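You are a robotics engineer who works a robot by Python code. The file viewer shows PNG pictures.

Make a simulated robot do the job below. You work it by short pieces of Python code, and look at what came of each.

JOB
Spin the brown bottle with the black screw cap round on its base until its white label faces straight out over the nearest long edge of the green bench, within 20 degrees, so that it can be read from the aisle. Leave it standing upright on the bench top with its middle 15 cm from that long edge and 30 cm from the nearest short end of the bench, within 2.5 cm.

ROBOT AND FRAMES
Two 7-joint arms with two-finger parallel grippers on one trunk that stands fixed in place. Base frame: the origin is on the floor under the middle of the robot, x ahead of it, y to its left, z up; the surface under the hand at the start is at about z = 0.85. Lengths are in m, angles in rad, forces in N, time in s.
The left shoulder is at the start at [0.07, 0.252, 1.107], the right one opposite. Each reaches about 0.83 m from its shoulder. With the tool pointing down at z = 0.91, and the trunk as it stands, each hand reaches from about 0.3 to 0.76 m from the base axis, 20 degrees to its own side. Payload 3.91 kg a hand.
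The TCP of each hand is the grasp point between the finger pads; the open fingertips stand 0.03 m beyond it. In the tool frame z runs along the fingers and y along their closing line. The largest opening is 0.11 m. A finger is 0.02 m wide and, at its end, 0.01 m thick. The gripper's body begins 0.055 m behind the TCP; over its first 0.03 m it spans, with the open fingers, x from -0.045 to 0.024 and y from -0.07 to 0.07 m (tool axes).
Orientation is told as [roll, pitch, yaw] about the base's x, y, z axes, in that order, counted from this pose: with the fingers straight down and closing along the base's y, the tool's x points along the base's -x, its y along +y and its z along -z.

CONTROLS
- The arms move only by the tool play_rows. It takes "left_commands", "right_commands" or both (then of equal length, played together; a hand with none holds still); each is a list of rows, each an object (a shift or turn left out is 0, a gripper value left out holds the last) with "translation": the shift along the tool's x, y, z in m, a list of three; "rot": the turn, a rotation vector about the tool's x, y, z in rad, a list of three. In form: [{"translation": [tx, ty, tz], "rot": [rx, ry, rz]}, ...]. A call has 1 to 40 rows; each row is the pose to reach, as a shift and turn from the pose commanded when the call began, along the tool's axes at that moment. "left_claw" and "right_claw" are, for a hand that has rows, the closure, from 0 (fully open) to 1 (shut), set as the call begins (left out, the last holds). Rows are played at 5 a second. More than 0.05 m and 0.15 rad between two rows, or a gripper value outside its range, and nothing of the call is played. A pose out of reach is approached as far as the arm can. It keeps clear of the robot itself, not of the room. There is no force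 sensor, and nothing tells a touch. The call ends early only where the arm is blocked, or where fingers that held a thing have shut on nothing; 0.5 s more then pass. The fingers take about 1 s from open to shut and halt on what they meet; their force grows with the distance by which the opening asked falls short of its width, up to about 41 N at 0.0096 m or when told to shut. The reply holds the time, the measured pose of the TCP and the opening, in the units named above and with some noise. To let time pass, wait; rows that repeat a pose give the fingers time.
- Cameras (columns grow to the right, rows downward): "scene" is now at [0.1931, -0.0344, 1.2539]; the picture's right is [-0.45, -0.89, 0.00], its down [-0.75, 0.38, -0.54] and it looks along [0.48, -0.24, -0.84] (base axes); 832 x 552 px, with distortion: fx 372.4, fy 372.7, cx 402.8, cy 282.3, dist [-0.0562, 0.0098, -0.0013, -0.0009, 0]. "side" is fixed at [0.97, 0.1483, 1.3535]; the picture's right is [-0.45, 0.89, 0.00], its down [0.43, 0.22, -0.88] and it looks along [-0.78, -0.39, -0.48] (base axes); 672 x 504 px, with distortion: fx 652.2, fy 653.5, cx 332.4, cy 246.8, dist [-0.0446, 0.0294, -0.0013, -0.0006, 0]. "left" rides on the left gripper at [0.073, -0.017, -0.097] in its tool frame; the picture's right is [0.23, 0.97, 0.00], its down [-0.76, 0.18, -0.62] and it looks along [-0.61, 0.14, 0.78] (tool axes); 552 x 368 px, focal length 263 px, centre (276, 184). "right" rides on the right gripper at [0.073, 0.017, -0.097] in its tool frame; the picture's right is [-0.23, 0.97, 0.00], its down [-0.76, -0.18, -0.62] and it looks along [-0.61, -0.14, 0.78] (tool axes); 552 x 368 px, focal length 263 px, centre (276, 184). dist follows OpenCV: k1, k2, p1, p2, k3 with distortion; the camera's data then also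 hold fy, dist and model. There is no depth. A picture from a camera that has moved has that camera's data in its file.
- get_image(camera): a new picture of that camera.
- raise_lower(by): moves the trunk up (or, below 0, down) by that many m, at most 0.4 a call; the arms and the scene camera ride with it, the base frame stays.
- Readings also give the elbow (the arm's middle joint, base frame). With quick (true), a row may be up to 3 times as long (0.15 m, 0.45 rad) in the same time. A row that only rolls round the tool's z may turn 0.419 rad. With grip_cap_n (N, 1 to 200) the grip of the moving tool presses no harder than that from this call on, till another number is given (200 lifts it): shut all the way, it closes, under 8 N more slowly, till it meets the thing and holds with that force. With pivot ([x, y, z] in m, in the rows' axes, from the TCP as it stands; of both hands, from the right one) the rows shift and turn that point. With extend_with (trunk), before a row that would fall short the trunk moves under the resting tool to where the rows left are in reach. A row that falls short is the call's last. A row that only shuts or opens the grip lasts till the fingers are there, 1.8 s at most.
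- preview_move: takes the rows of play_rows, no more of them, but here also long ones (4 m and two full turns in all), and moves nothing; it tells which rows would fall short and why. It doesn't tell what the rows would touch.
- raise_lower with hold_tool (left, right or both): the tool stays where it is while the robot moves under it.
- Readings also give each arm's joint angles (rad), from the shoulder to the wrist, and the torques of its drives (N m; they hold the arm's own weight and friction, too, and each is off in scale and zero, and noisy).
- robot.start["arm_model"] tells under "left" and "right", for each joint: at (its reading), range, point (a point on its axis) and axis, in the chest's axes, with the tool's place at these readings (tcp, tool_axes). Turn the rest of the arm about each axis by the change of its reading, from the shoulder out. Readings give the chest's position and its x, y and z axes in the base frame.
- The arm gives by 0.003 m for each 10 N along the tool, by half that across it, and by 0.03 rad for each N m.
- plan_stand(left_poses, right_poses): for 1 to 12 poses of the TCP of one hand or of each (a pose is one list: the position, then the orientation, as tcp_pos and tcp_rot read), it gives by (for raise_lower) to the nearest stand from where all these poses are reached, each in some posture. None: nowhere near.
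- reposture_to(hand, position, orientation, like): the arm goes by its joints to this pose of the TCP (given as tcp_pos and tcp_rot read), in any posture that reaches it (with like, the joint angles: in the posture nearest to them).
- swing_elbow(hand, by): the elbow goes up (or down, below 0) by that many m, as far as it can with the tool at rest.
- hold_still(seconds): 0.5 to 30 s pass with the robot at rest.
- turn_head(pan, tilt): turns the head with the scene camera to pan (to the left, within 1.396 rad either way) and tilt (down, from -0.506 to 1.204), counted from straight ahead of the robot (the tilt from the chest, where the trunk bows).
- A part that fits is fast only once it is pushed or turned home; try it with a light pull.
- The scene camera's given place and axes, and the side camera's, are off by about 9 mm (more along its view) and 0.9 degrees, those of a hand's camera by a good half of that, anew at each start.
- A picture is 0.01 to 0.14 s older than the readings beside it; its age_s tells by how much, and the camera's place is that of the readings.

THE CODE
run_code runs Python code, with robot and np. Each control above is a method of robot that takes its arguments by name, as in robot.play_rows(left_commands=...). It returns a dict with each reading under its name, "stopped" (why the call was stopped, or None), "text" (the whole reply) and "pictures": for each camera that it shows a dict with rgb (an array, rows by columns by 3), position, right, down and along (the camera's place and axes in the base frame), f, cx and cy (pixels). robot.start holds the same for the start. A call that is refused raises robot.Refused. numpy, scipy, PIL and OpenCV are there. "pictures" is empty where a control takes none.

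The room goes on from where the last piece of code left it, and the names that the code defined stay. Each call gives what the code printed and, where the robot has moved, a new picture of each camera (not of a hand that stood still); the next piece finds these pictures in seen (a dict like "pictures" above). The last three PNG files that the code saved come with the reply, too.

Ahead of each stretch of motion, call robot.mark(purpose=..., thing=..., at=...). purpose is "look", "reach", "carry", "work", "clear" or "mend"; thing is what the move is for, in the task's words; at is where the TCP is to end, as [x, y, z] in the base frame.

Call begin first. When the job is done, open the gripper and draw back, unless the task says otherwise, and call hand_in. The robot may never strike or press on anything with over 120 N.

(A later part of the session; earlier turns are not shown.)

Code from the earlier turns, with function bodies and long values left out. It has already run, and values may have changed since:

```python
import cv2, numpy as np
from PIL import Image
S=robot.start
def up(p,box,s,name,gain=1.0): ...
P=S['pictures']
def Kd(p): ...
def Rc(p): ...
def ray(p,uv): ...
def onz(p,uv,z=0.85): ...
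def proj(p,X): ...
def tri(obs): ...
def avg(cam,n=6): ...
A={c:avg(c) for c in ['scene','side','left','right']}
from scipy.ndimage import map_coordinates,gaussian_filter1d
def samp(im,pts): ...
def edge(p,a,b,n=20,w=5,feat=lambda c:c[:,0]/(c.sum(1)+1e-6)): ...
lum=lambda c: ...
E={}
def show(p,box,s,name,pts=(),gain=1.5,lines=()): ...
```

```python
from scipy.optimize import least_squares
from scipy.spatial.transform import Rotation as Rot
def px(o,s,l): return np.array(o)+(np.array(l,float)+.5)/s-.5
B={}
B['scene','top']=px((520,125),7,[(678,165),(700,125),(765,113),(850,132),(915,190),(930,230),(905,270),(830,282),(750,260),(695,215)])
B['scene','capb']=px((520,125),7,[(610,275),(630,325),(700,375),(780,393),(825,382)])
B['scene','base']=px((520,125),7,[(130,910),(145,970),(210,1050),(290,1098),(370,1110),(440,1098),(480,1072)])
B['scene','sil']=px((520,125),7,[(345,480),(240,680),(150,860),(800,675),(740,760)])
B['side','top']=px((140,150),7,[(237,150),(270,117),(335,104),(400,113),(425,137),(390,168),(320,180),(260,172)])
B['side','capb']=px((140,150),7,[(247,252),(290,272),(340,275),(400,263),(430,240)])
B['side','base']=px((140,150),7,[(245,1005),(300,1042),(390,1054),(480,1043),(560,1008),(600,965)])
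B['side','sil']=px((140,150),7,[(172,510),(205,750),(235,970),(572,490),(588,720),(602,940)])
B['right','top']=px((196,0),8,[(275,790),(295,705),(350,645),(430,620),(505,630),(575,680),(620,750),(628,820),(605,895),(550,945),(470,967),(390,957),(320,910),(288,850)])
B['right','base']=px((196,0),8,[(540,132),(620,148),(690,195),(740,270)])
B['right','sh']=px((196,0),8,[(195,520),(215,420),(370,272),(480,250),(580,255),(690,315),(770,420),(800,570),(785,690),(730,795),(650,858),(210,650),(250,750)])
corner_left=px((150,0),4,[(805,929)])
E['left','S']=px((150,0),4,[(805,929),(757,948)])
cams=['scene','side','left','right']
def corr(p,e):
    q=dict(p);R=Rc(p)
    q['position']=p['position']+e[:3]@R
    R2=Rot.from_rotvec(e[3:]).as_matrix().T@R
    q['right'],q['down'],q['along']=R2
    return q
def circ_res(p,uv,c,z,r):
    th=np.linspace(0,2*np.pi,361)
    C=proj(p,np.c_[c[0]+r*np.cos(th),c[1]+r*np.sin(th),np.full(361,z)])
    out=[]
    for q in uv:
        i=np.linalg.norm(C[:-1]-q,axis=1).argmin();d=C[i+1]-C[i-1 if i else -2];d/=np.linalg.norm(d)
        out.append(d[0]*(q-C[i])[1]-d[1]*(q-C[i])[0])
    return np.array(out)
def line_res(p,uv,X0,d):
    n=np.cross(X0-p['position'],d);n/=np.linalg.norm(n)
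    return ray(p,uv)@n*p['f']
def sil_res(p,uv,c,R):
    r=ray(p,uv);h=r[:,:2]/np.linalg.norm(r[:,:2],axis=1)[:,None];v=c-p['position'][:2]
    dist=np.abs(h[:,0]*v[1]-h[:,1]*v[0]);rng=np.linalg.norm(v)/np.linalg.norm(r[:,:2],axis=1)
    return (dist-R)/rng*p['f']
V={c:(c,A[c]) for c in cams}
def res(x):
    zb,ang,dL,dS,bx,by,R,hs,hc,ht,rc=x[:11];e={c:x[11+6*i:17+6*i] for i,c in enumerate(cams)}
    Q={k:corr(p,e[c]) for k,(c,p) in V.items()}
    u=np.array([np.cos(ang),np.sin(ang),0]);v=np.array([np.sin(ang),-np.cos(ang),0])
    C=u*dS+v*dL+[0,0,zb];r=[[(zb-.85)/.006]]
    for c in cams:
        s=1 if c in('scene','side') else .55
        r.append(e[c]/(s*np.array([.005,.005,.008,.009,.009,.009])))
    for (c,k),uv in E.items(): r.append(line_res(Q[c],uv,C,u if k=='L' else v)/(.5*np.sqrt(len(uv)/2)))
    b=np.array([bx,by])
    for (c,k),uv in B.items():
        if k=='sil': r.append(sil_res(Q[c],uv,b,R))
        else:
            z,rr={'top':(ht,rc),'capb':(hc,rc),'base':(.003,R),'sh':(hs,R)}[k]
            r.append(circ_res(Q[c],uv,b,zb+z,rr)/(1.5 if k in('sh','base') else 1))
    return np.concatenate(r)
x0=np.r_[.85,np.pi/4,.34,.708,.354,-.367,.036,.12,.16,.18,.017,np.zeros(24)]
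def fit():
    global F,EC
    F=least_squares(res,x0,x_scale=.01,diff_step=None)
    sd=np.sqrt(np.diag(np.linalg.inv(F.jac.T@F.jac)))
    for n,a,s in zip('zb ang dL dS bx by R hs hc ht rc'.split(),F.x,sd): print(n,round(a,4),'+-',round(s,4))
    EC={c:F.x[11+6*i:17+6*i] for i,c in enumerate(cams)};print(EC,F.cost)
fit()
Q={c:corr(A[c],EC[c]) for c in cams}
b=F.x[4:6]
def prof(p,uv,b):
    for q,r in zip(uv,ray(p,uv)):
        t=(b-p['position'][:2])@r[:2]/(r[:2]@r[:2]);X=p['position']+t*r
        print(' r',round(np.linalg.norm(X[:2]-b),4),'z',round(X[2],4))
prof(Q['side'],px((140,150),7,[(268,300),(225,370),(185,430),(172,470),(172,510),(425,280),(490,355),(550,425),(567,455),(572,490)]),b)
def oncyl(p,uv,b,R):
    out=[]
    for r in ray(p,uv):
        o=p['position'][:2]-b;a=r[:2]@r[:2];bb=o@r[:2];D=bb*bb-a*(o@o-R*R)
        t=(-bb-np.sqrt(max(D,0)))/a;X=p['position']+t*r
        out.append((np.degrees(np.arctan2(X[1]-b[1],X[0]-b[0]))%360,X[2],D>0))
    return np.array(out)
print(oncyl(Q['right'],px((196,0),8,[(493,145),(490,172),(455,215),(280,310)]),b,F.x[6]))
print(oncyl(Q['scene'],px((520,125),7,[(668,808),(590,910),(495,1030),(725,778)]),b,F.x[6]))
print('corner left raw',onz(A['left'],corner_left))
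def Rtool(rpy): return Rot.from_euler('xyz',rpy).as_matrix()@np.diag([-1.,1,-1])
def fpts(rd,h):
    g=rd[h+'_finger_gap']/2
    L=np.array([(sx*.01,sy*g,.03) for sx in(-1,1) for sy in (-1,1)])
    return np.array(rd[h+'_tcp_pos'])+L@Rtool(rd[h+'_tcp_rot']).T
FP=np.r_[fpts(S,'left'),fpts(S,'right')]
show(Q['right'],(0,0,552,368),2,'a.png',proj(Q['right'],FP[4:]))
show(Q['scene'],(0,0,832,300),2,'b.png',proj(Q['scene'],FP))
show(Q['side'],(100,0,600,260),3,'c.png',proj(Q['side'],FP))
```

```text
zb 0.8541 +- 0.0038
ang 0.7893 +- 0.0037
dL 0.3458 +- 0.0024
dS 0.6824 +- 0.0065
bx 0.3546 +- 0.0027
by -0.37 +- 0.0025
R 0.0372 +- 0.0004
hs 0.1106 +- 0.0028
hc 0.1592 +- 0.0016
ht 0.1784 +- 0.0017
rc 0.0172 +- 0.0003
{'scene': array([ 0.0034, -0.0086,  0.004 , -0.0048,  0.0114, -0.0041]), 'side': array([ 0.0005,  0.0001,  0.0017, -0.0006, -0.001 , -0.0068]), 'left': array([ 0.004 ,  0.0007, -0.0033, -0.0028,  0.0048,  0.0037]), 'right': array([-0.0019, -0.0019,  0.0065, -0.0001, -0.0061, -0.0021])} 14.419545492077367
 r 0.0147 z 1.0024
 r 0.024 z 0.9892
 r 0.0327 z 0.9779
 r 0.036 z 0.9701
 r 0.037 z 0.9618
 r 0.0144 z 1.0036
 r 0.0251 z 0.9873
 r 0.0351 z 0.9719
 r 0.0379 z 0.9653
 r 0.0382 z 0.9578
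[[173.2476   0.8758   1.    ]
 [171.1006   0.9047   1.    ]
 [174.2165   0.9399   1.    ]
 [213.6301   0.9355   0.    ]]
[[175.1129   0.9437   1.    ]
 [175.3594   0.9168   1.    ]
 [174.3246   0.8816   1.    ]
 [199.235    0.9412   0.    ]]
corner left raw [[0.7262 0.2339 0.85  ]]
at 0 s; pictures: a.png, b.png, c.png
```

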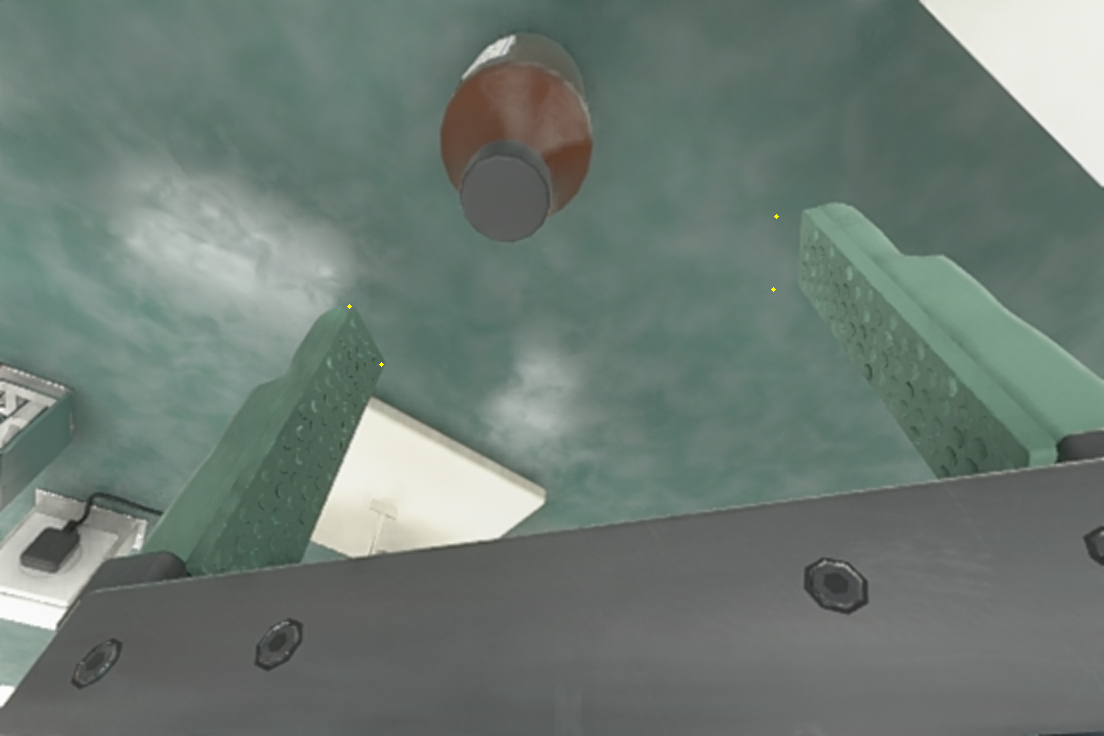

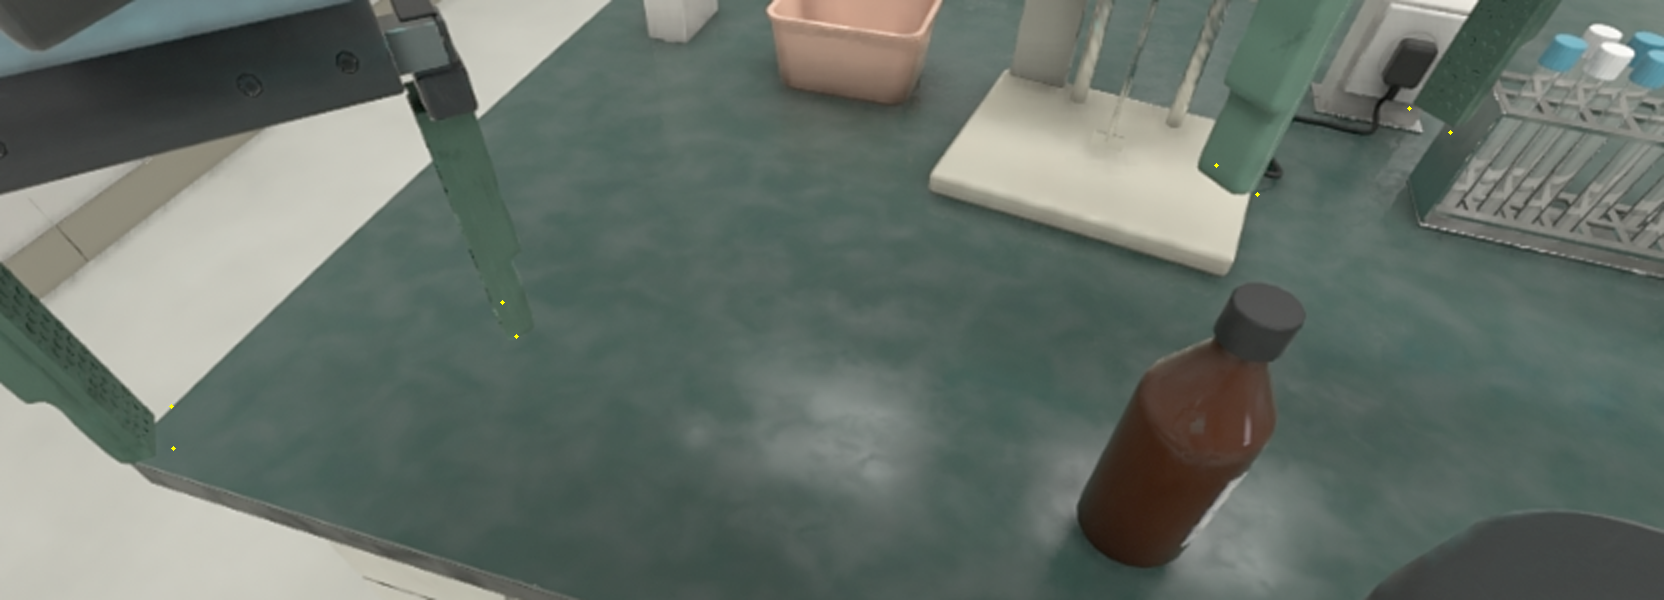

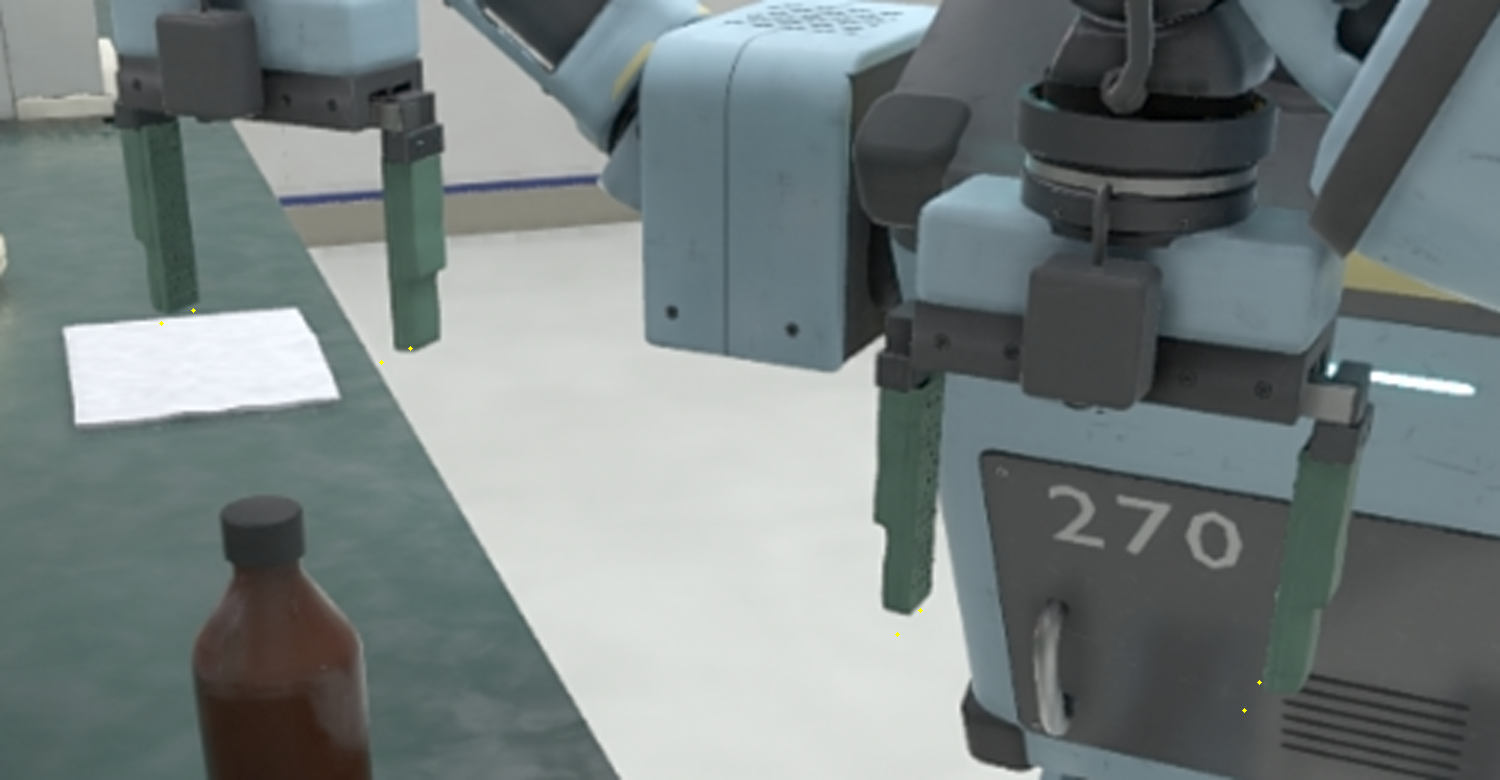

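```python
cmd_p=np.array(S['right_tcp_pos']);cmd_R=Rtool([0,0,0])
def rows_for(poses,p0=None,R0=None):
    p0=cmd_p if p0 is None else p0;R0=cmd_R if R0 is None else R0
    return [{'translation':(R0.T@(np.array(p)-p0)).tolist(),'rot':Rot.from_matrix(R0.T@R).as_rotvec().tolist()} for p,R in poses]
Y=lambda d:Rtool([0,0,np.radians(d)])
def target():
    zb,ang,dL,dS=F.x[:4]
    u=np.array([np.cos(ang),np.sin(ang)]);v=np.array([np.sin(ang),-np.cos(ang)])
    return u*(dS-.30)+v*(dL+.15)
T=target();print(T)
poses=[([*b,1.06],Y(50)),([*b,.98],Y(50)),([*b,.98],Y(5)),([*b,.98],Y(-40)),([*b,1.0],Y(-40)),([*(b+T)/2,1.0],Y(-40)),([*T,1.0],Y(-40)),([*T,.98],Y(-40)),([*T,1.10],Y(-40))]
print(robot.preview_move(right_commands=rows_for(poses))['text'])
print('stand base',onz(Q['scene'],[(466,96),(613,137)],.854))
```

```text
[ 0.6212 -0.0778]
right hand would fall short: row 7, 8, 9 (row 7: joint 2 at its end (1 is at the shoulder); short by 0.118 m and 0.0 rad; another posture of the arm reaches the last pose; with extend_with the robot looks for a place from which the rows are in reach)
stand base [[ 0.7417 -0.458   0.854 ]
 [ 0.5262 -0.6295  0.854 ]]
at 0 s; pictures: scene, side
```

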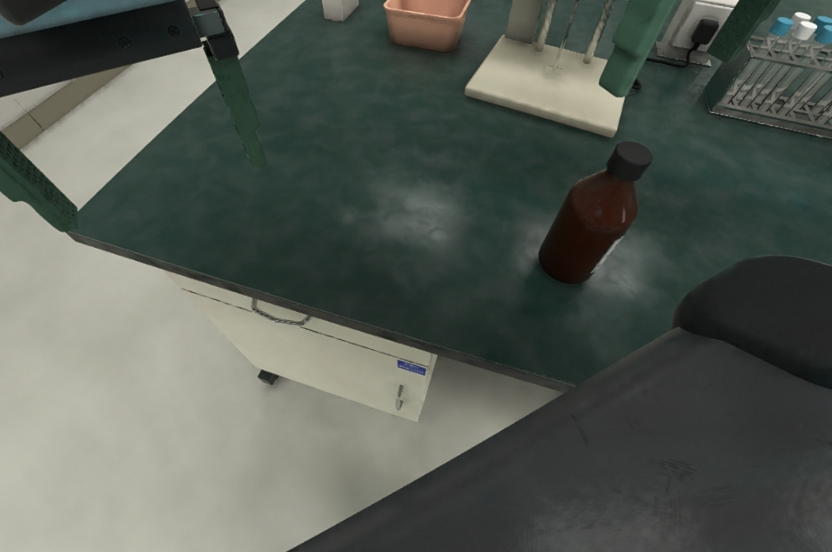

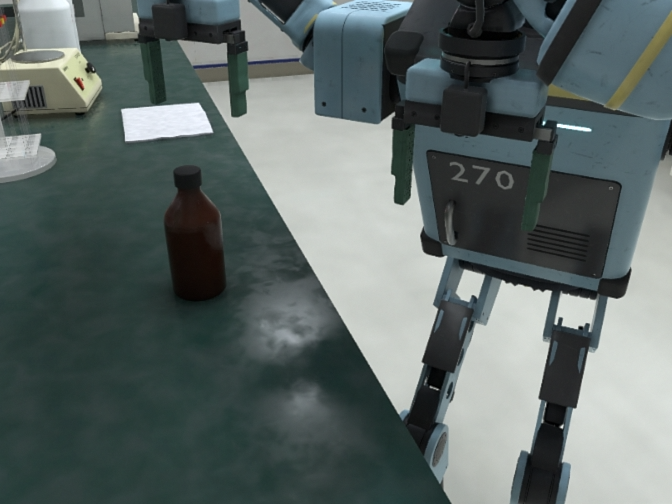

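```python
AM=S['arm_model'];Cp=np.array(S['chest position']);CR=np.array(S['chest axes']).T
def fk(q,h='right'):
    m=AM[h];R=np.eye(3);t=np.zeros(3);pts=[]
    for i in range(7):
        a=np.array(m['axis'][i]);a/=np.linalg.norm(a);p=np.array(m['point'][i])
        pts.append(Cp+CR@(R@p+t))
        Ri=Rot.from_rotvec(a*(q[i]-m['at'][i])).as_matrix()
        t=R@(p-Ri@p)+t;R=R@Ri
    return Cp+CR@(R@np.array(m['tcp'])+t),CR@R@np.array(m['tool_axes']).T,np.array(pts)
q0=np.array(S['right_joint angles']);print(fk(q0))
print(fk(np.array(S['left_joint angles']),'left')[2])
lim=np.array(AM['right']['range'])
def ik(p,R,qi,w=1e-3):
    def r(q):
        a,Rr,_=fk(q);return np.r_[a-p,.3*Rot.from_matrix(Rr@R.T).as_rotvec(),w*(q-qi)]
    s=least_squares(r,np.clip(qi,lim[:,0]+.021,lim[:,1]-.021),bounds=(lim[:,0]+.02,lim[:,1]-.02),max_nfev=40)
    return s.x,np.linalg.norm(s.fun[:6])
rng=np.random.default_rng(0)
for name,(p,R) in [('pre',([*b,1.08],Y(50))),('grasp',poses[1]),('place',poses[7])]:
    sol=[]
    for i in range(30):
        q,e=ik(np.array(p),R,rng.uniform(lim[:,0],lim[:,1]) if i else q0)
        if e<1e-3: sol.append(np.r_[q,fk(q)[2][3]])
    sol=np.array(sol);print(name);print(np.round(sol[np.argsort(sol[:,1])],2))
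```

```text
(array([ 0.3556, -0.3487,  1.1433]), array([[-1.    , -0.    ,  0.002 ],
       [ 0.    ,  1.    , -0.0002],
       [-0.002 , -0.0002, -1.    ]]), array([[ 0.0692, -0.1815,  1.1076],
       [ 0.0692, -0.2515,  1.1076],
       [ 0.0698, -0.3336,  1.1644],
       [ 0.0984, -0.518 ,  1.3071],
       [ 0.1898, -0.4761,  1.329 ],
       [ 0.3553, -0.3487,  1.3333],
       [ 0.3554, -0.3487,  1.2783]]))
[[0.0692 0.1825 1.1076]
 [0.0692 0.2525 1.1076]
 [0.1656 0.2716 1.1253]
 [0.3937 0.2887 1.1786]
 [0.4256 0.2015 1.2226]
 [0.4316 0.0088 1.303 ]
 [0.4317 0.0089 1.248 ]]
pre
[[ 2.26  1.36 -1.2   2.18  1.94 -1.99  0.04  0.16 -0.57  1.14]
 [ 2.26  1.36 -1.2   2.18  1.94 -1.99  0.04  0.16 -0.57  1.14]
 [ 2.26  1.36 -1.2   2.18  1.94 -1.99  0.04  0.16 -0.57  1.14]
 [-0.61  1.77  1.65  2.18  1.96 -1.93  0.01  0.15 -0.57  1.15]
 [ 0.26  1.87  0.65  2.18  2.04 -1.71 -0.09  0.12 -0.56  1.21]
 [ 0.42  1.96  0.45  2.18  2.08 -1.61 -0.14  0.11 -0.55  1.24]
 [ 0.45  1.99  0.4   2.18 -1.04  1.58  2.98  0.11 -0.55  1.25]
 [ 0.45  1.99  0.4   2.18 -1.04  1.58  2.98  0.11 -0.55  1.25]
 [ 0.45  1.99  0.4   2.18 -1.04  1.58  2.98  0.11 -0.55  1.25]
 [ 0.45  1.99  0.4   2.18 -1.04  1.58  2.98  0.11 -0.55  1.25]
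 [ 0.59  2.28  0.1   2.18  2.26 -1.32 -0.34  0.08 -0.5   1.33]
 [ 0.59  2.32  0.07  2.18 -0.85  1.29  2.77  0.08 -0.49  1.34]]
grasp
[[ 1.17  1.29 -0.32  2.31  1.64 -1.99  0.01  0.15 -0.57  1.04]
 [ 1.17  1.29 -0.32  2.31  1.64 -1.99  0.01  0.15 -0.57  1.04]
 [ 2.77  1.45 -2.07  2.31  1.75 -1.66 -0.03  0.13 -0.58  1.14]
 [ 1.87  1.45 -1.12  2.31  1.72 -1.77 -0.01  0.14 -0.58  1.11]
 [ 0.31  1.89  0.27  2.31  1.85 -1.41 -0.09  0.12 -0.57  1.21]
 [ 0.4   2.1   0.08  2.31 -1.2   1.2   2.98  0.12 -0.54  1.27]
 [ 0.4   2.1   0.08  2.31 -1.2   1.2   2.98  0.12 -0.54  1.27]
 [ 0.41  2.34 -0.06  2.31  2.1  -0.96 -0.29  0.12 -0.49  1.33]
 [ 0.4   2.38 -0.08  2.31 -1.01  0.92  2.83  0.12 -0.48  1.34]
 [ 0.38  2.55 -0.15  2.31 -0.85  0.78  2.68  0.13 -0.44  1.37]
 [ 0.38  2.55 -0.15  2.31 -0.85  0.78  2.68  0.13 -0.44  1.37]]
place
[[ 2.57  0.05 -2.37  1.06 -0.73  1.25 -1.78  0.37 -0.25  1.24]
 [ 1.88  0.1  -0.93  1.06 -2.08  1.99 -1.66  0.4  -0.26  1.06]
 [ 1.88  0.1  -0.93  1.06  1.06 -1.99  1.48  0.4  -0.26  1.06]
 [ 1.88  0.1  -0.93  1.06  1.06 -1.99  1.48  0.4  -0.26  1.06]
 [ 1.88  0.1  -0.93  1.06  1.06 -1.99  1.48  0.4  -0.26  1.06]
 [ 1.88  0.1  -0.93  1.06  1.06 -1.99  1.48  0.4  -0.26  1.06]
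 [ 1.88  0.1  -0.93  1.06  1.06 -1.99  1.48  0.4  -0.26  1.06]
 [ 2.36  0.18 -1.91  1.06 -1.19  1.47 -1.63  0.39 -0.28  1.19]
 [ 2.07  0.19 -1.32  1.06 -1.7   1.78 -1.59  0.4  -0.29  1.11]
 [ 2.2   0.21 -1.59  1.06 -1.47  1.63 -1.58  0.4  -0.29  1.15]]
at 0 s; pictures: none, as the robot has not moved
```

```python
def ik1(p,R,qi,j1):
    def r(q):
        a,Rr,_=fk(q);return np.r_[a-p,.3*Rot.from_matrix(Rr@R.T).as_rotvec(),.1*(q[0]-j1)]
    s=least_squares(r,qi,max_nfev=60);return s.x,np.linalg.norm(s.fun)
tips=np.array([(sx*.01,sy*.06,.03) for sx in(-1,1) for sy in (-1,1)])
for z in (1.09,1.11):
  for j1 in (2.3,2.5,2.7):
    q,e=ik1(np.array([*b,z]),Y(50),np.array([2.26,1.36,-1.2,2.18,1.94,-1.99,.04]),j1)
    path=[fk(q0+(q-q0)*s) for s in np.linspace(0,1,11)]
    print(z,j1,np.round(q,2),round(e,5),'elbow',fk(q)[2][3],'min tip z',round(min((a+tips@R.T)[:,2].min() for a,R,_ in path),3))
    if j1==2.5:
        for a,R,_ in path: print('    ',a,R[:,2])
```

```text
1.09 2.3 [ 2.3   1.35 -1.21  2.17  1.96 -2.01  0.04] 0.0 elbow [ 0.1656 -0.5698  1.1399] min tip z 1.037
1.09 2.5 [ 2.5   1.36 -1.43  2.17  1.97 -1.96  0.02] 0.0 elbow [ 0.1581 -0.5706  1.1518] min tip z 1.032
     [ 0.3556 -0.3487  1.1433] [ 0.002  -0.0002 -1.    ]
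     [ 0.3394 -0.3855  1.1425] [ 0.0286  0.0373 -0.9989]
     [ 0.325  -0.4118  1.134 ] [ 0.0464  0.0879 -0.995 ]
     [ 0.3154 -0.4274  1.1204] [ 0.0551  0.1433 -0.9881]
     [ 0.3118 -0.433   1.105 ] [ 0.0542  0.1942 -0.9794]
     [ 0.314  -0.4301  1.0909] [ 0.044   0.2312 -0.9719]
     [ 0.3205 -0.4209  1.0805] [ 0.027   0.2462 -0.9688]
     [ 0.3295 -0.4077  1.075 ] [ 0.0081  0.2326 -0.9725]
     [ 0.339  -0.3932  1.0749] [-0.0063  0.1868 -0.9823]
     [ 0.3477 -0.3799  1.0801] [-0.0101  0.1084 -0.994 ]
     [ 0.3546 -0.37    1.09  ] [-0.  0. -1.]
1.09 2.7 [ 2.7   1.36 -1.65  2.17  1.99 -1.92  0.  ] 0.0 elbow [ 0.1513 -0.5706  1.163 ] min tip z 1.028
1.11 2.3 [ 2.3   1.31 -1.15  2.13  1.99 -2.06  0.06] 0.0 elbow [ 0.1749 -0.5664  1.1438] min tip z 1.049
1.11 2.5 [ 2.5   1.33 -1.38  2.13  2.01 -2.01  0.03] 0.0 elbow [ 0.1655 -0.5676  1.1569] min tip z 1.044
     [ 0.3556 -0.3487  1.1433] [ 0.002  -0.0002 -1.    ]
     [ 0.3392 -0.3852  1.1443] [ 0.0294  0.0412 -0.9987]
     [ 0.3247 -0.4114  1.1374] [ 0.0479  0.0952 -0.9943]
     [ 0.3152 -0.427   1.1254] [ 0.0571  0.1534 -0.9865]
     [ 0.3117 -0.4328  1.1116] [ 0.056   0.2062 -0.9769]
     [ 0.314  -0.4302  1.0993] [ 0.0451  0.2441 -0.9687]
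     [ 0.3207 -0.4212  1.0907] [ 0.027   0.2586 -0.9656]
     [ 0.3299 -0.4083  1.0874] [ 0.0072  0.2435 -0.9698]
     [ 0.3395 -0.394   1.0896] [-0.0077  0.195  -0.9807]
     [ 0.3481 -0.3805  1.0973] [-0.0112  0.1128 -0.9935]
     [ 0.3546 -0.37    1.11  ] [-0.  0. -1.]
1.11 2.7 [ 2.7   1.33 -1.6   2.13  2.02 -1.97  0.01] 0.0 elbow [ 0.1571 -0.5679  1.1692] min tip z 1.039
at 0 s; pictures: none, as the robot has not moved
```

```python
pre=np.array([*b,1.10])
qpre,e=ik1(pre,Y(50),np.array([2.26,1.36,-1.2,2.18,1.94,-1.99,.04]),2.62)
fing=np.array([(sx*.01,sy*y,z) for sx in(-1,1) for sy in (-1,1) for y in (.055,.068) for z in (.03,0)])
dmin=1
for s in np.linspace(0,1,41):
    a,R,_=fk(q0+(qpre-q0)*s);X=a+fing@R.T
    dmin=min(dmin,np.hypot(np.maximum(np.linalg.norm(X[:,:2]-b,axis=1)-.018,0),np.maximum(X[:,2]-1.033,0)).min())
print(qpre,dmin)
assert dmin>.03
robot.mark(purpose='reach',thing='the brown bottle with the black screw cap',at=[float(b[0]),float(b[1]),0.983])
r=robot.reposture_to(hand='right',position=pre.tolist(),orientation=[0,0,float(np.radians(50))],like=qpre.tolist())
print(r['text'])
cmd_p=pre.copy();cmd_R=Y(50)
```

```text
[ 2.62    1.3469 -1.5382  2.1467  1.9985 -1.9618  0.0151] 0.04036236233678884
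time_s: 5.0
left_tcp_pos: [0.4319, 0.0091, 1.1132]
left_tcp_rot: [0.0, 0.001, -0.001]
left_finger_gap: 0.1102
left_joint angles: [2.262, 0.192, -1.185, 1.651, 1.798, -1.967, 1.539]
left_joint torques: [15.97, -0.06, 8.53, -0.34, -0.05, 0.01, -0.04]
left_elbow: [0.3969, 0.2894, 1.179]
right_tcp_pos: [0.3552, -0.3708, 1.0997]
right_tcp_rot: [0.002, 0.002, 0.877]
right_finger_gap: 0.1099
right_joint angles: [2.545, 1.346, -1.452, 2.147, 1.995, -1.981, 0.021]
right_joint torques: [7.31, -5.66, 7.62, -2.81, -0.19, -0.01, 0.08]
right_elbow: [0.1599, -0.5675, 1.1536]
trunk travel left (down, up): [-0.372, 0.142]
chest position: [0.052, 0.0004, 1.1174]
chest axes: [[0.8727, 0.0, -0.4883], [0.0, 1.0, 0.0001], [0.4883, -0.0001, 0.8727]]
head pan, tilt: [-0.468, 1.004]
at 5 s; pictures: scene, right, side
```

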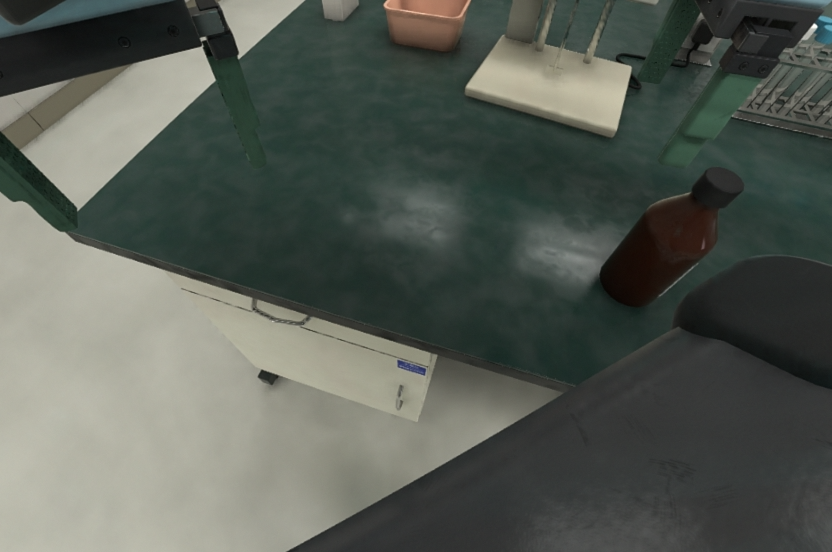

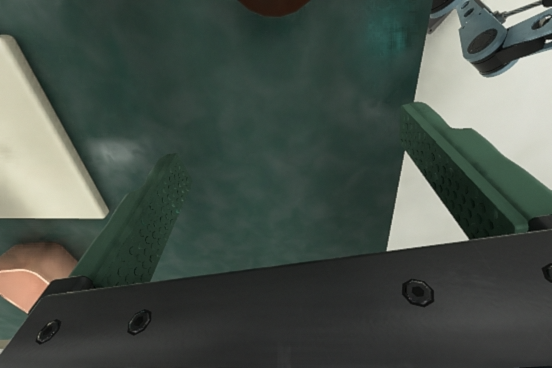

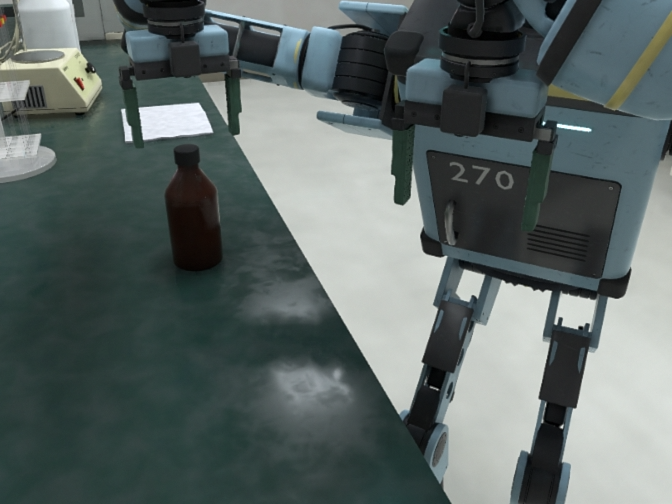

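```python
A2={c:avg(c) for c in ['scene','side','right']}
Q2={c:corr(A2[c],EC[c]) for c in A2}
print(tri([(Q2['scene'],(724,180)),(Q2['side'],(186,149))]), onz(Q2['scene'],[(724,180)],1.0325))
show(A2['scene'],(590,155,750,315),7,'a.png')
show(A2['side'],(140,130,260,280),7,'b.png')
d1=np.abs(A2['scene']['rgb']-A['scene']['rgb']).sum(2);d2=np.abs(A2['side']['rgb']-A['side']['rgb']).sum(2)
D=np.zeros((552,832+672));D[:,:832]=d1;D[:504,832:]=d2
Image.fromarray(np.clip(D*2,0,255).astype(np.uint8)).save('c.png')
```

```text
(array([ 0.2908, -0.4217,  1.0312]), [np.float64(0.00038438720547053363), np.float64(0.00038438720547046966)]) [[ 0.2904 -0.4203  1.0325]]
at 5 s; pictures: a.png, b.png, c.png
```

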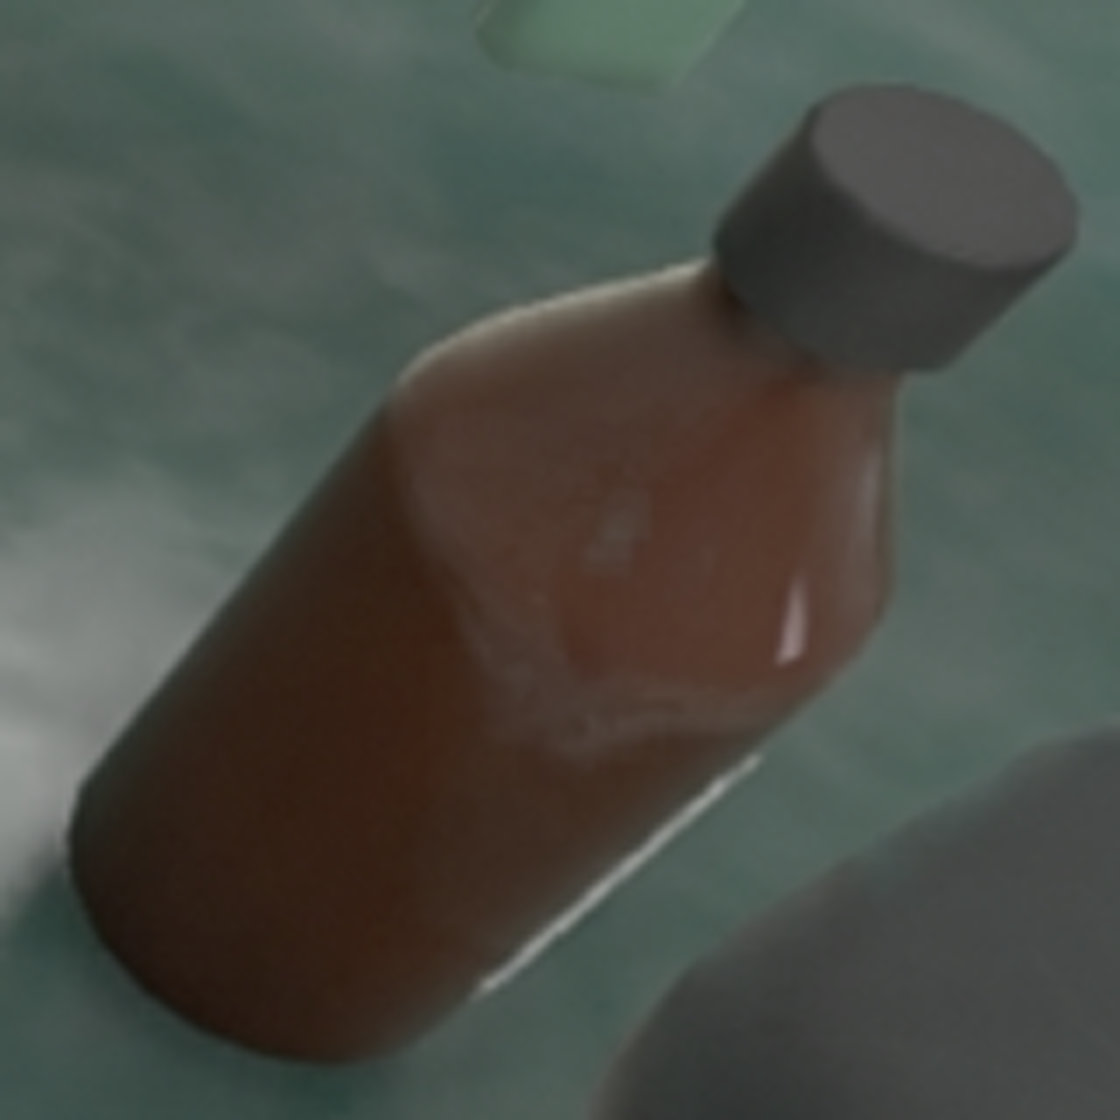

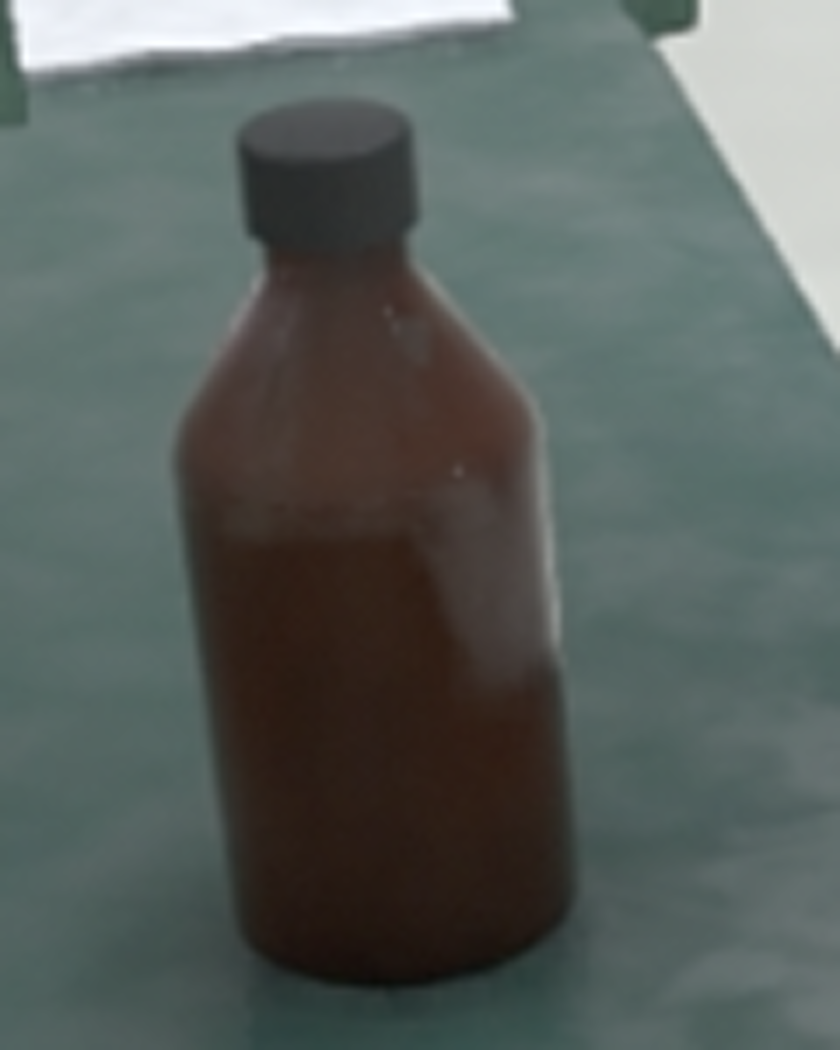

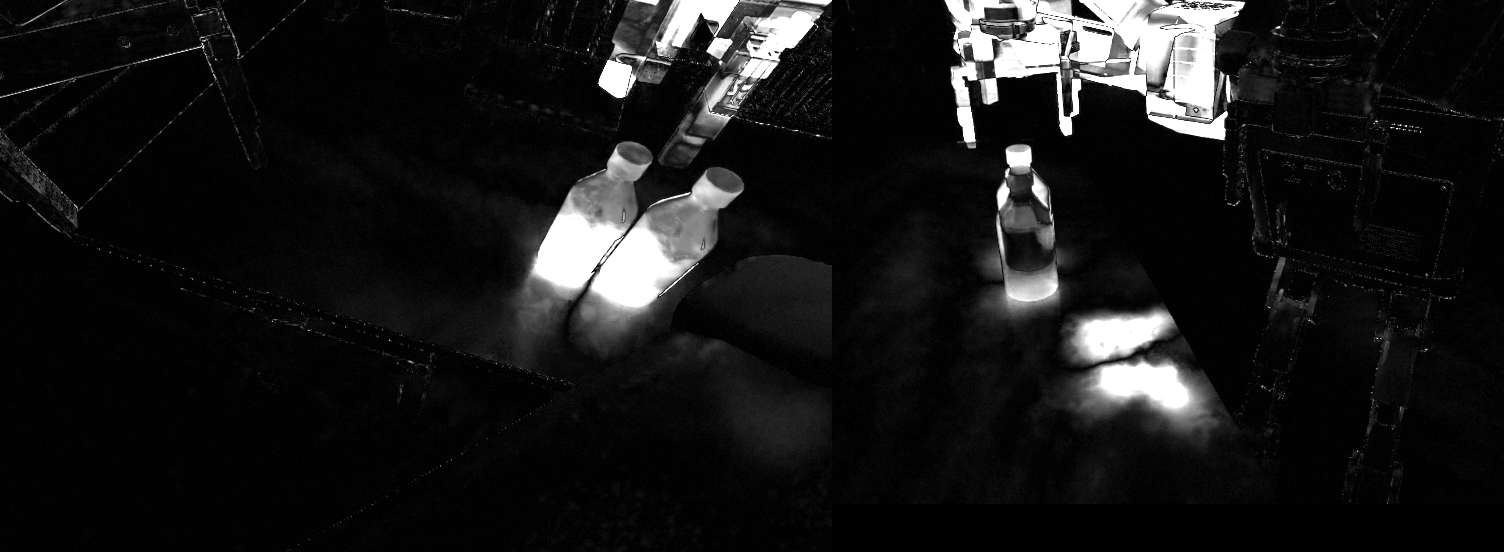

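```python
V['right2']=('right',A2['right'])
E['right2','L']=np.r_[edge(A2['right'],(425,45),(415,97),6,feat=lum),edge(A2['right'],(403,160),(387,246),8,feat=lum)]
fit()
Q2={c:corr(A2[c],EC[c]) for c in A2}
B2={}
B2['scene','top']=px((590,155),7,[(810,125),(835,93),(900,85),(980,107),(1050,160),(1078,215),(1055,255),(985,268),(900,238),(835,180)])
B2['scene','base']=px((590,155),7,[(70,830),(85,905),(150,995),(240,1050),(320,1063),(390,1048)])
B2['side','top']=px((140,130),7,[(240,138),(270,107),(330,97),(385,105),(412,128),(380,150),(315,160),(262,155)])
B2['side','base']=px((140,130),7,[(245,945),(300,975),(390,985),(470,972),(540,940),(575,905)])
zb,R_,ht,rc=F.x[0],F.x[6],F.x[9],F.x[10]
for kk in (['top'],['base'],['top','base']):
    s=least_squares(lambda c:np.concatenate([circ_res(Q2[cam],uv,c,*( (zb+ht,rc) if k=='top' else (zb+.003,R_))) for (cam,k),uv in B2.items() if k in kk]),[.29,-.42],x_scale=.01)
    print(kk,s.x,s.cost)
b2=s.x;T=target();print(T)
print(oncyl(Q2['scene'],px((590,155),7,[(735,768),(610,873),(480,985)]),b2,R_+.0003))
poses=[([*b2,1.06],Y(50)),([*b2,.98],Y(50)),([*b2,.98],Y(5)),([*b2,.98],Y(-40)),([*b2,1.0],Y(-40))]+[([*(b2+(T-b2)*s),1.0],Y(-40)) for s in np.linspace(.1,1,10)]+[([*T,.98],Y(-40)),([*T,1.10],Y(-40))]
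print(robot.preview_move(right_commands=rows_for(poses))['text'])
q=np.array(r['right_joint angles'])
for p,R in poses:
    q,e=ik(np.array(p),R,q);print(np.round(q,2),round(e,4),fk(q)[2][3])
```

```text
zb 0.8536 +- 0.0036
ang 0.7897 +- 0.0034
dL 0.3464 +- 0.002
dS 0.6833 +- 0.0063
bx 0.3559 +- 0.0013
by -0.3696 +- 0.0025
R 0.0372 +- 0.0004
hs 0.1108 +- 0.0027
hc 0.1593 +- 0.0016
ht 0.1784 +- 0.0017
rc 0.0173 +- 0.0002
{'scene': array([ 0.0026, -0.009 ,  0.0049, -0.0049,  0.0111, -0.0046]), 'side': array([ 0.0004,  0.0005,  0.001 , -0.0013, -0.0011, -0.007 ]), 'left': array([ 0.0039,  0.001 , -0.0033, -0.0031,  0.0049,  0.0034]), 'right': array([-0.0014, -0.0015,  0.0072, -0.0013, -0.0054, -0.0022])} 14.613805663827907
['top'] [ 0.2922 -0.4211] 0.8505371126243523
['base'] [ 0.2928 -0.4215] 1.5646081681474069
['top', 'base'] [ 0.2924 -0.4213] 2.7821857551343285
[ 0.6224 -0.0773]
[[181.9286   0.9433   1.    ]
 [177.05     0.9158   1.    ]
 [175.9097   0.8807   1.    ]]
every row is in reach
[ 2.37  1.65 -1.3   2.31  1.95 -1.99 -0.14] 0.0 [ 0.0682 -0.5856  1.1156]
[ 2.25  1.75 -1.48  2.41  1.74 -1.77 -0.2 ] 0.0 [ 0.0383 -0.5842  1.1053]
[ 2.23  1.75 -1.46  2.41  1.75 -1.76  0.58] 0.0 [ 0.0381 -0.5842  1.1061]
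[ 2.22  1.75 -1.45  2.41  1.75 -1.76  1.37] 0.0 [ 0.0378 -0.5842  1.1069]
[ 2.25  1.73 -1.4   2.39  1.8  -1.82  1.38] 0.0 [ 0.0435 -0.5847  1.1083]
[ 2.24  1.57 -1.42  2.36  1.8  -1.79  1.51] 0.0 [ 0.0994 -0.5842  1.1171]
[ 2.23  1.4  -1.43  2.3   1.78 -1.77  1.62] 0.0 [ 0.1539 -0.5743  1.1244]
[ 2.22  1.24 -1.44  2.22  1.77 -1.75  1.7 ] 0.0 [ 0.2042 -0.5563  1.1303]
[ 2.21  1.08 -1.46  2.12  1.75 -1.73  1.75] 0.0 [ 0.249  -0.5318  1.1351]
[ 2.21  0.94 -1.47  2.    1.73 -1.72  1.78] 0.0 [ 0.2878 -0.5022  1.1389]
[ 2.21  0.8  -1.48  1.86  1.71 -1.71  1.78] 0.0 [ 0.3209 -0.4685  1.1419]
[ 2.2   0.66 -1.49  1.7   1.69 -1.71  1.76] 0.0 [ 0.3486 -0.4309  1.1445]
[ 2.2   0.51 -1.5   1.52  1.67 -1.7   1.72] 0.0 [ 0.3711 -0.3892  1.1468]
[ 2.2   0.36 -1.51  1.31  1.66 -1.7   1.65] 0.0 [ 0.3881 -0.3421  1.1487]
[ 2.21  0.19 -1.52  1.04  1.64 -1.69  1.55] 0.0 [ 0.3987 -0.2864  1.1503]
[ 2.18  0.2  -1.54  1.05  1.63 -1.66  1.56] 0.0 [ 0.3996 -0.2889  1.1401]
[ 2.36  0.11 -1.47  0.85  1.7  -1.85  1.46] 0.0 [ 0.3895 -0.26    1.2022]
at 5 s; pictures: scene, side
```

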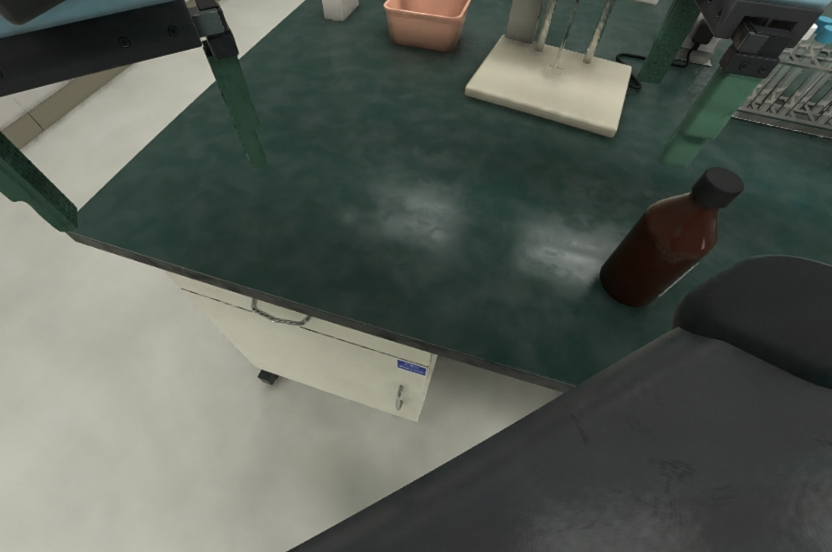

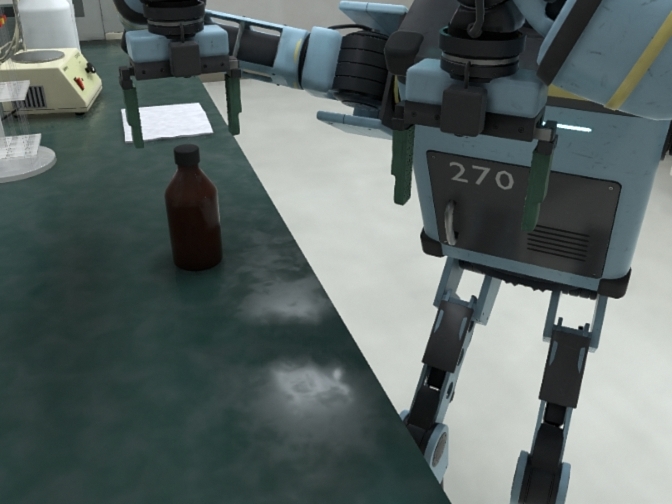

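```python
def go(poses,**kw):
    global cmd_p,cmd_R
    r=robot.play_rows(right_commands=rows_for(poses),**kw)
    cmd_p=np.array(poses[-1][0],float);cmd_R=poses[-1][1]
    print('stopped:',r['stopped']);print('\n'.join(l for l in r['text'].split('\n') if not l.startswith(('left','head','trunk','chest axes'))))
    return r
sm=lambda s:s*s*(3-2*s)
p0=cmd_p.copy();n=7
poses=[]
for i in range(1,n+1):
    s=i/n
    xy=p0[:2]+(b2-p0[:2])*sm(min(1,s*1.15));z=p0[2]+(1.045-p0[2])*sm(s)**1.5
    poses.append(([*xy,z],Y(50)))
robot.mark(purpose='mend',thing='the brown bottle with the black screw cap',at=[float(b2[0]),float(b2[1]),1.045])
r=go(poses)
```

```text
stopped: None
time_s: 6.9
right_tcp_pos: [0.2926, -0.4208, 1.0435]
right_tcp_rot: [0.0, 0.002, 0.877]
right_finger_gap: 0.1099
right_joint angles: [2.471, 1.674, -1.45, 2.335, 1.911, -1.96, -0.15]
right_joint torques: [3.33, -5.44, 6.7, -2.66, -0.19, 0.02, 0.03]
right_elbow: [0.068, -0.587, 1.1075]
right joints allow a turn about the tool's z of: [3.142, -2.793]
chest position: [0.0517, 0.0005, 1.1174]
at 7 s; pictures: scene, right, side
```

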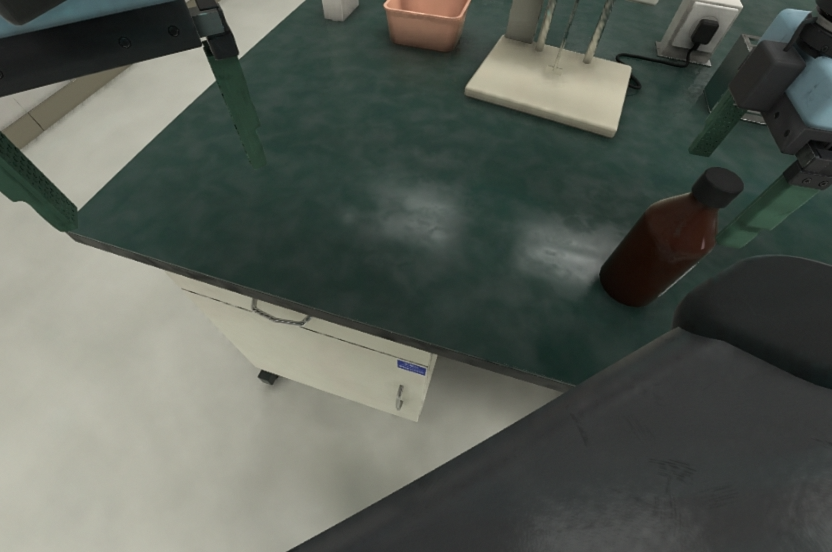

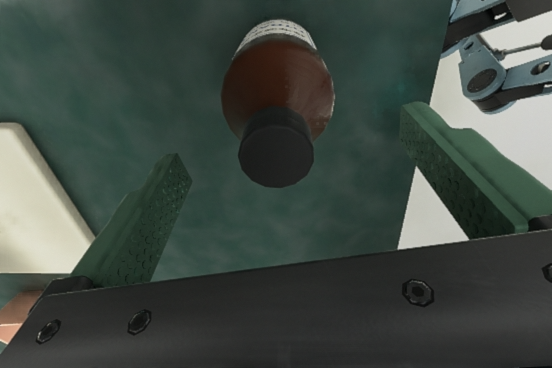

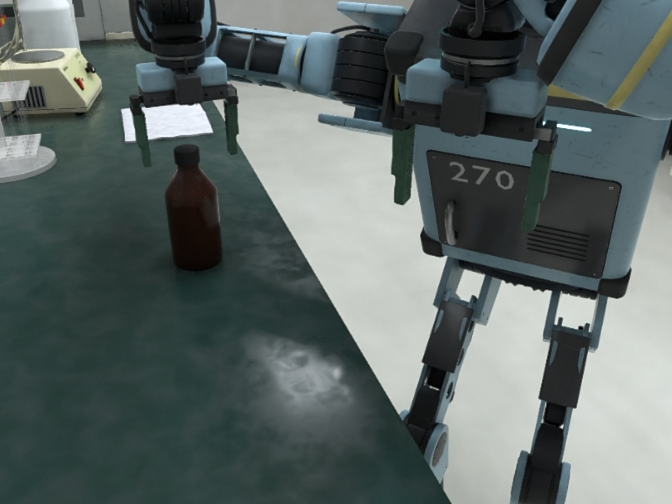

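```python
r3=r
A3={c:avg(c) for c in ['scene','side','right']}
Q3={c:corr(A3[c],EC[c]) for c in A3}
th=np.linspace(0,2*np.pi,61)
ring=lambda c,z,r:np.c_[c[0]+r*np.cos(th),c[1]+r*np.sin(th),np.full(61,z)]
rings=lambda c:[ring(c,zb+ht,rc),ring(c,zb+F.x[7],R_),ring(c,zb+.003,R_)]
show(Q3['right'],(150,0,440,210),5,'a.png')
Rt=Rtool(r['right_tcp_rot']);tp=np.array(r['right_tcp_pos'])
palm=tp+np.array([(-.045,-.07,-.055),(-.045,.07,-.055),(.024,.07,-.055),(.024,-.07,-.055),(-.045,-.07,-.055)])@Rt.T
show(Q3['side'],(115,50,255,200),8,'b.png',proj(Q3['side'],fpts(r,'right')),lines=[proj(Q3['side'],palm)])
show(Q3['scene'],(660,30,832,270),5,'c.png',proj(Q3['scene'],fpts(r,'right')),lines=[proj(Q3['scene'],palm)])
```

```text
at 7 s; pictures: a.png, b.png, c.png
```

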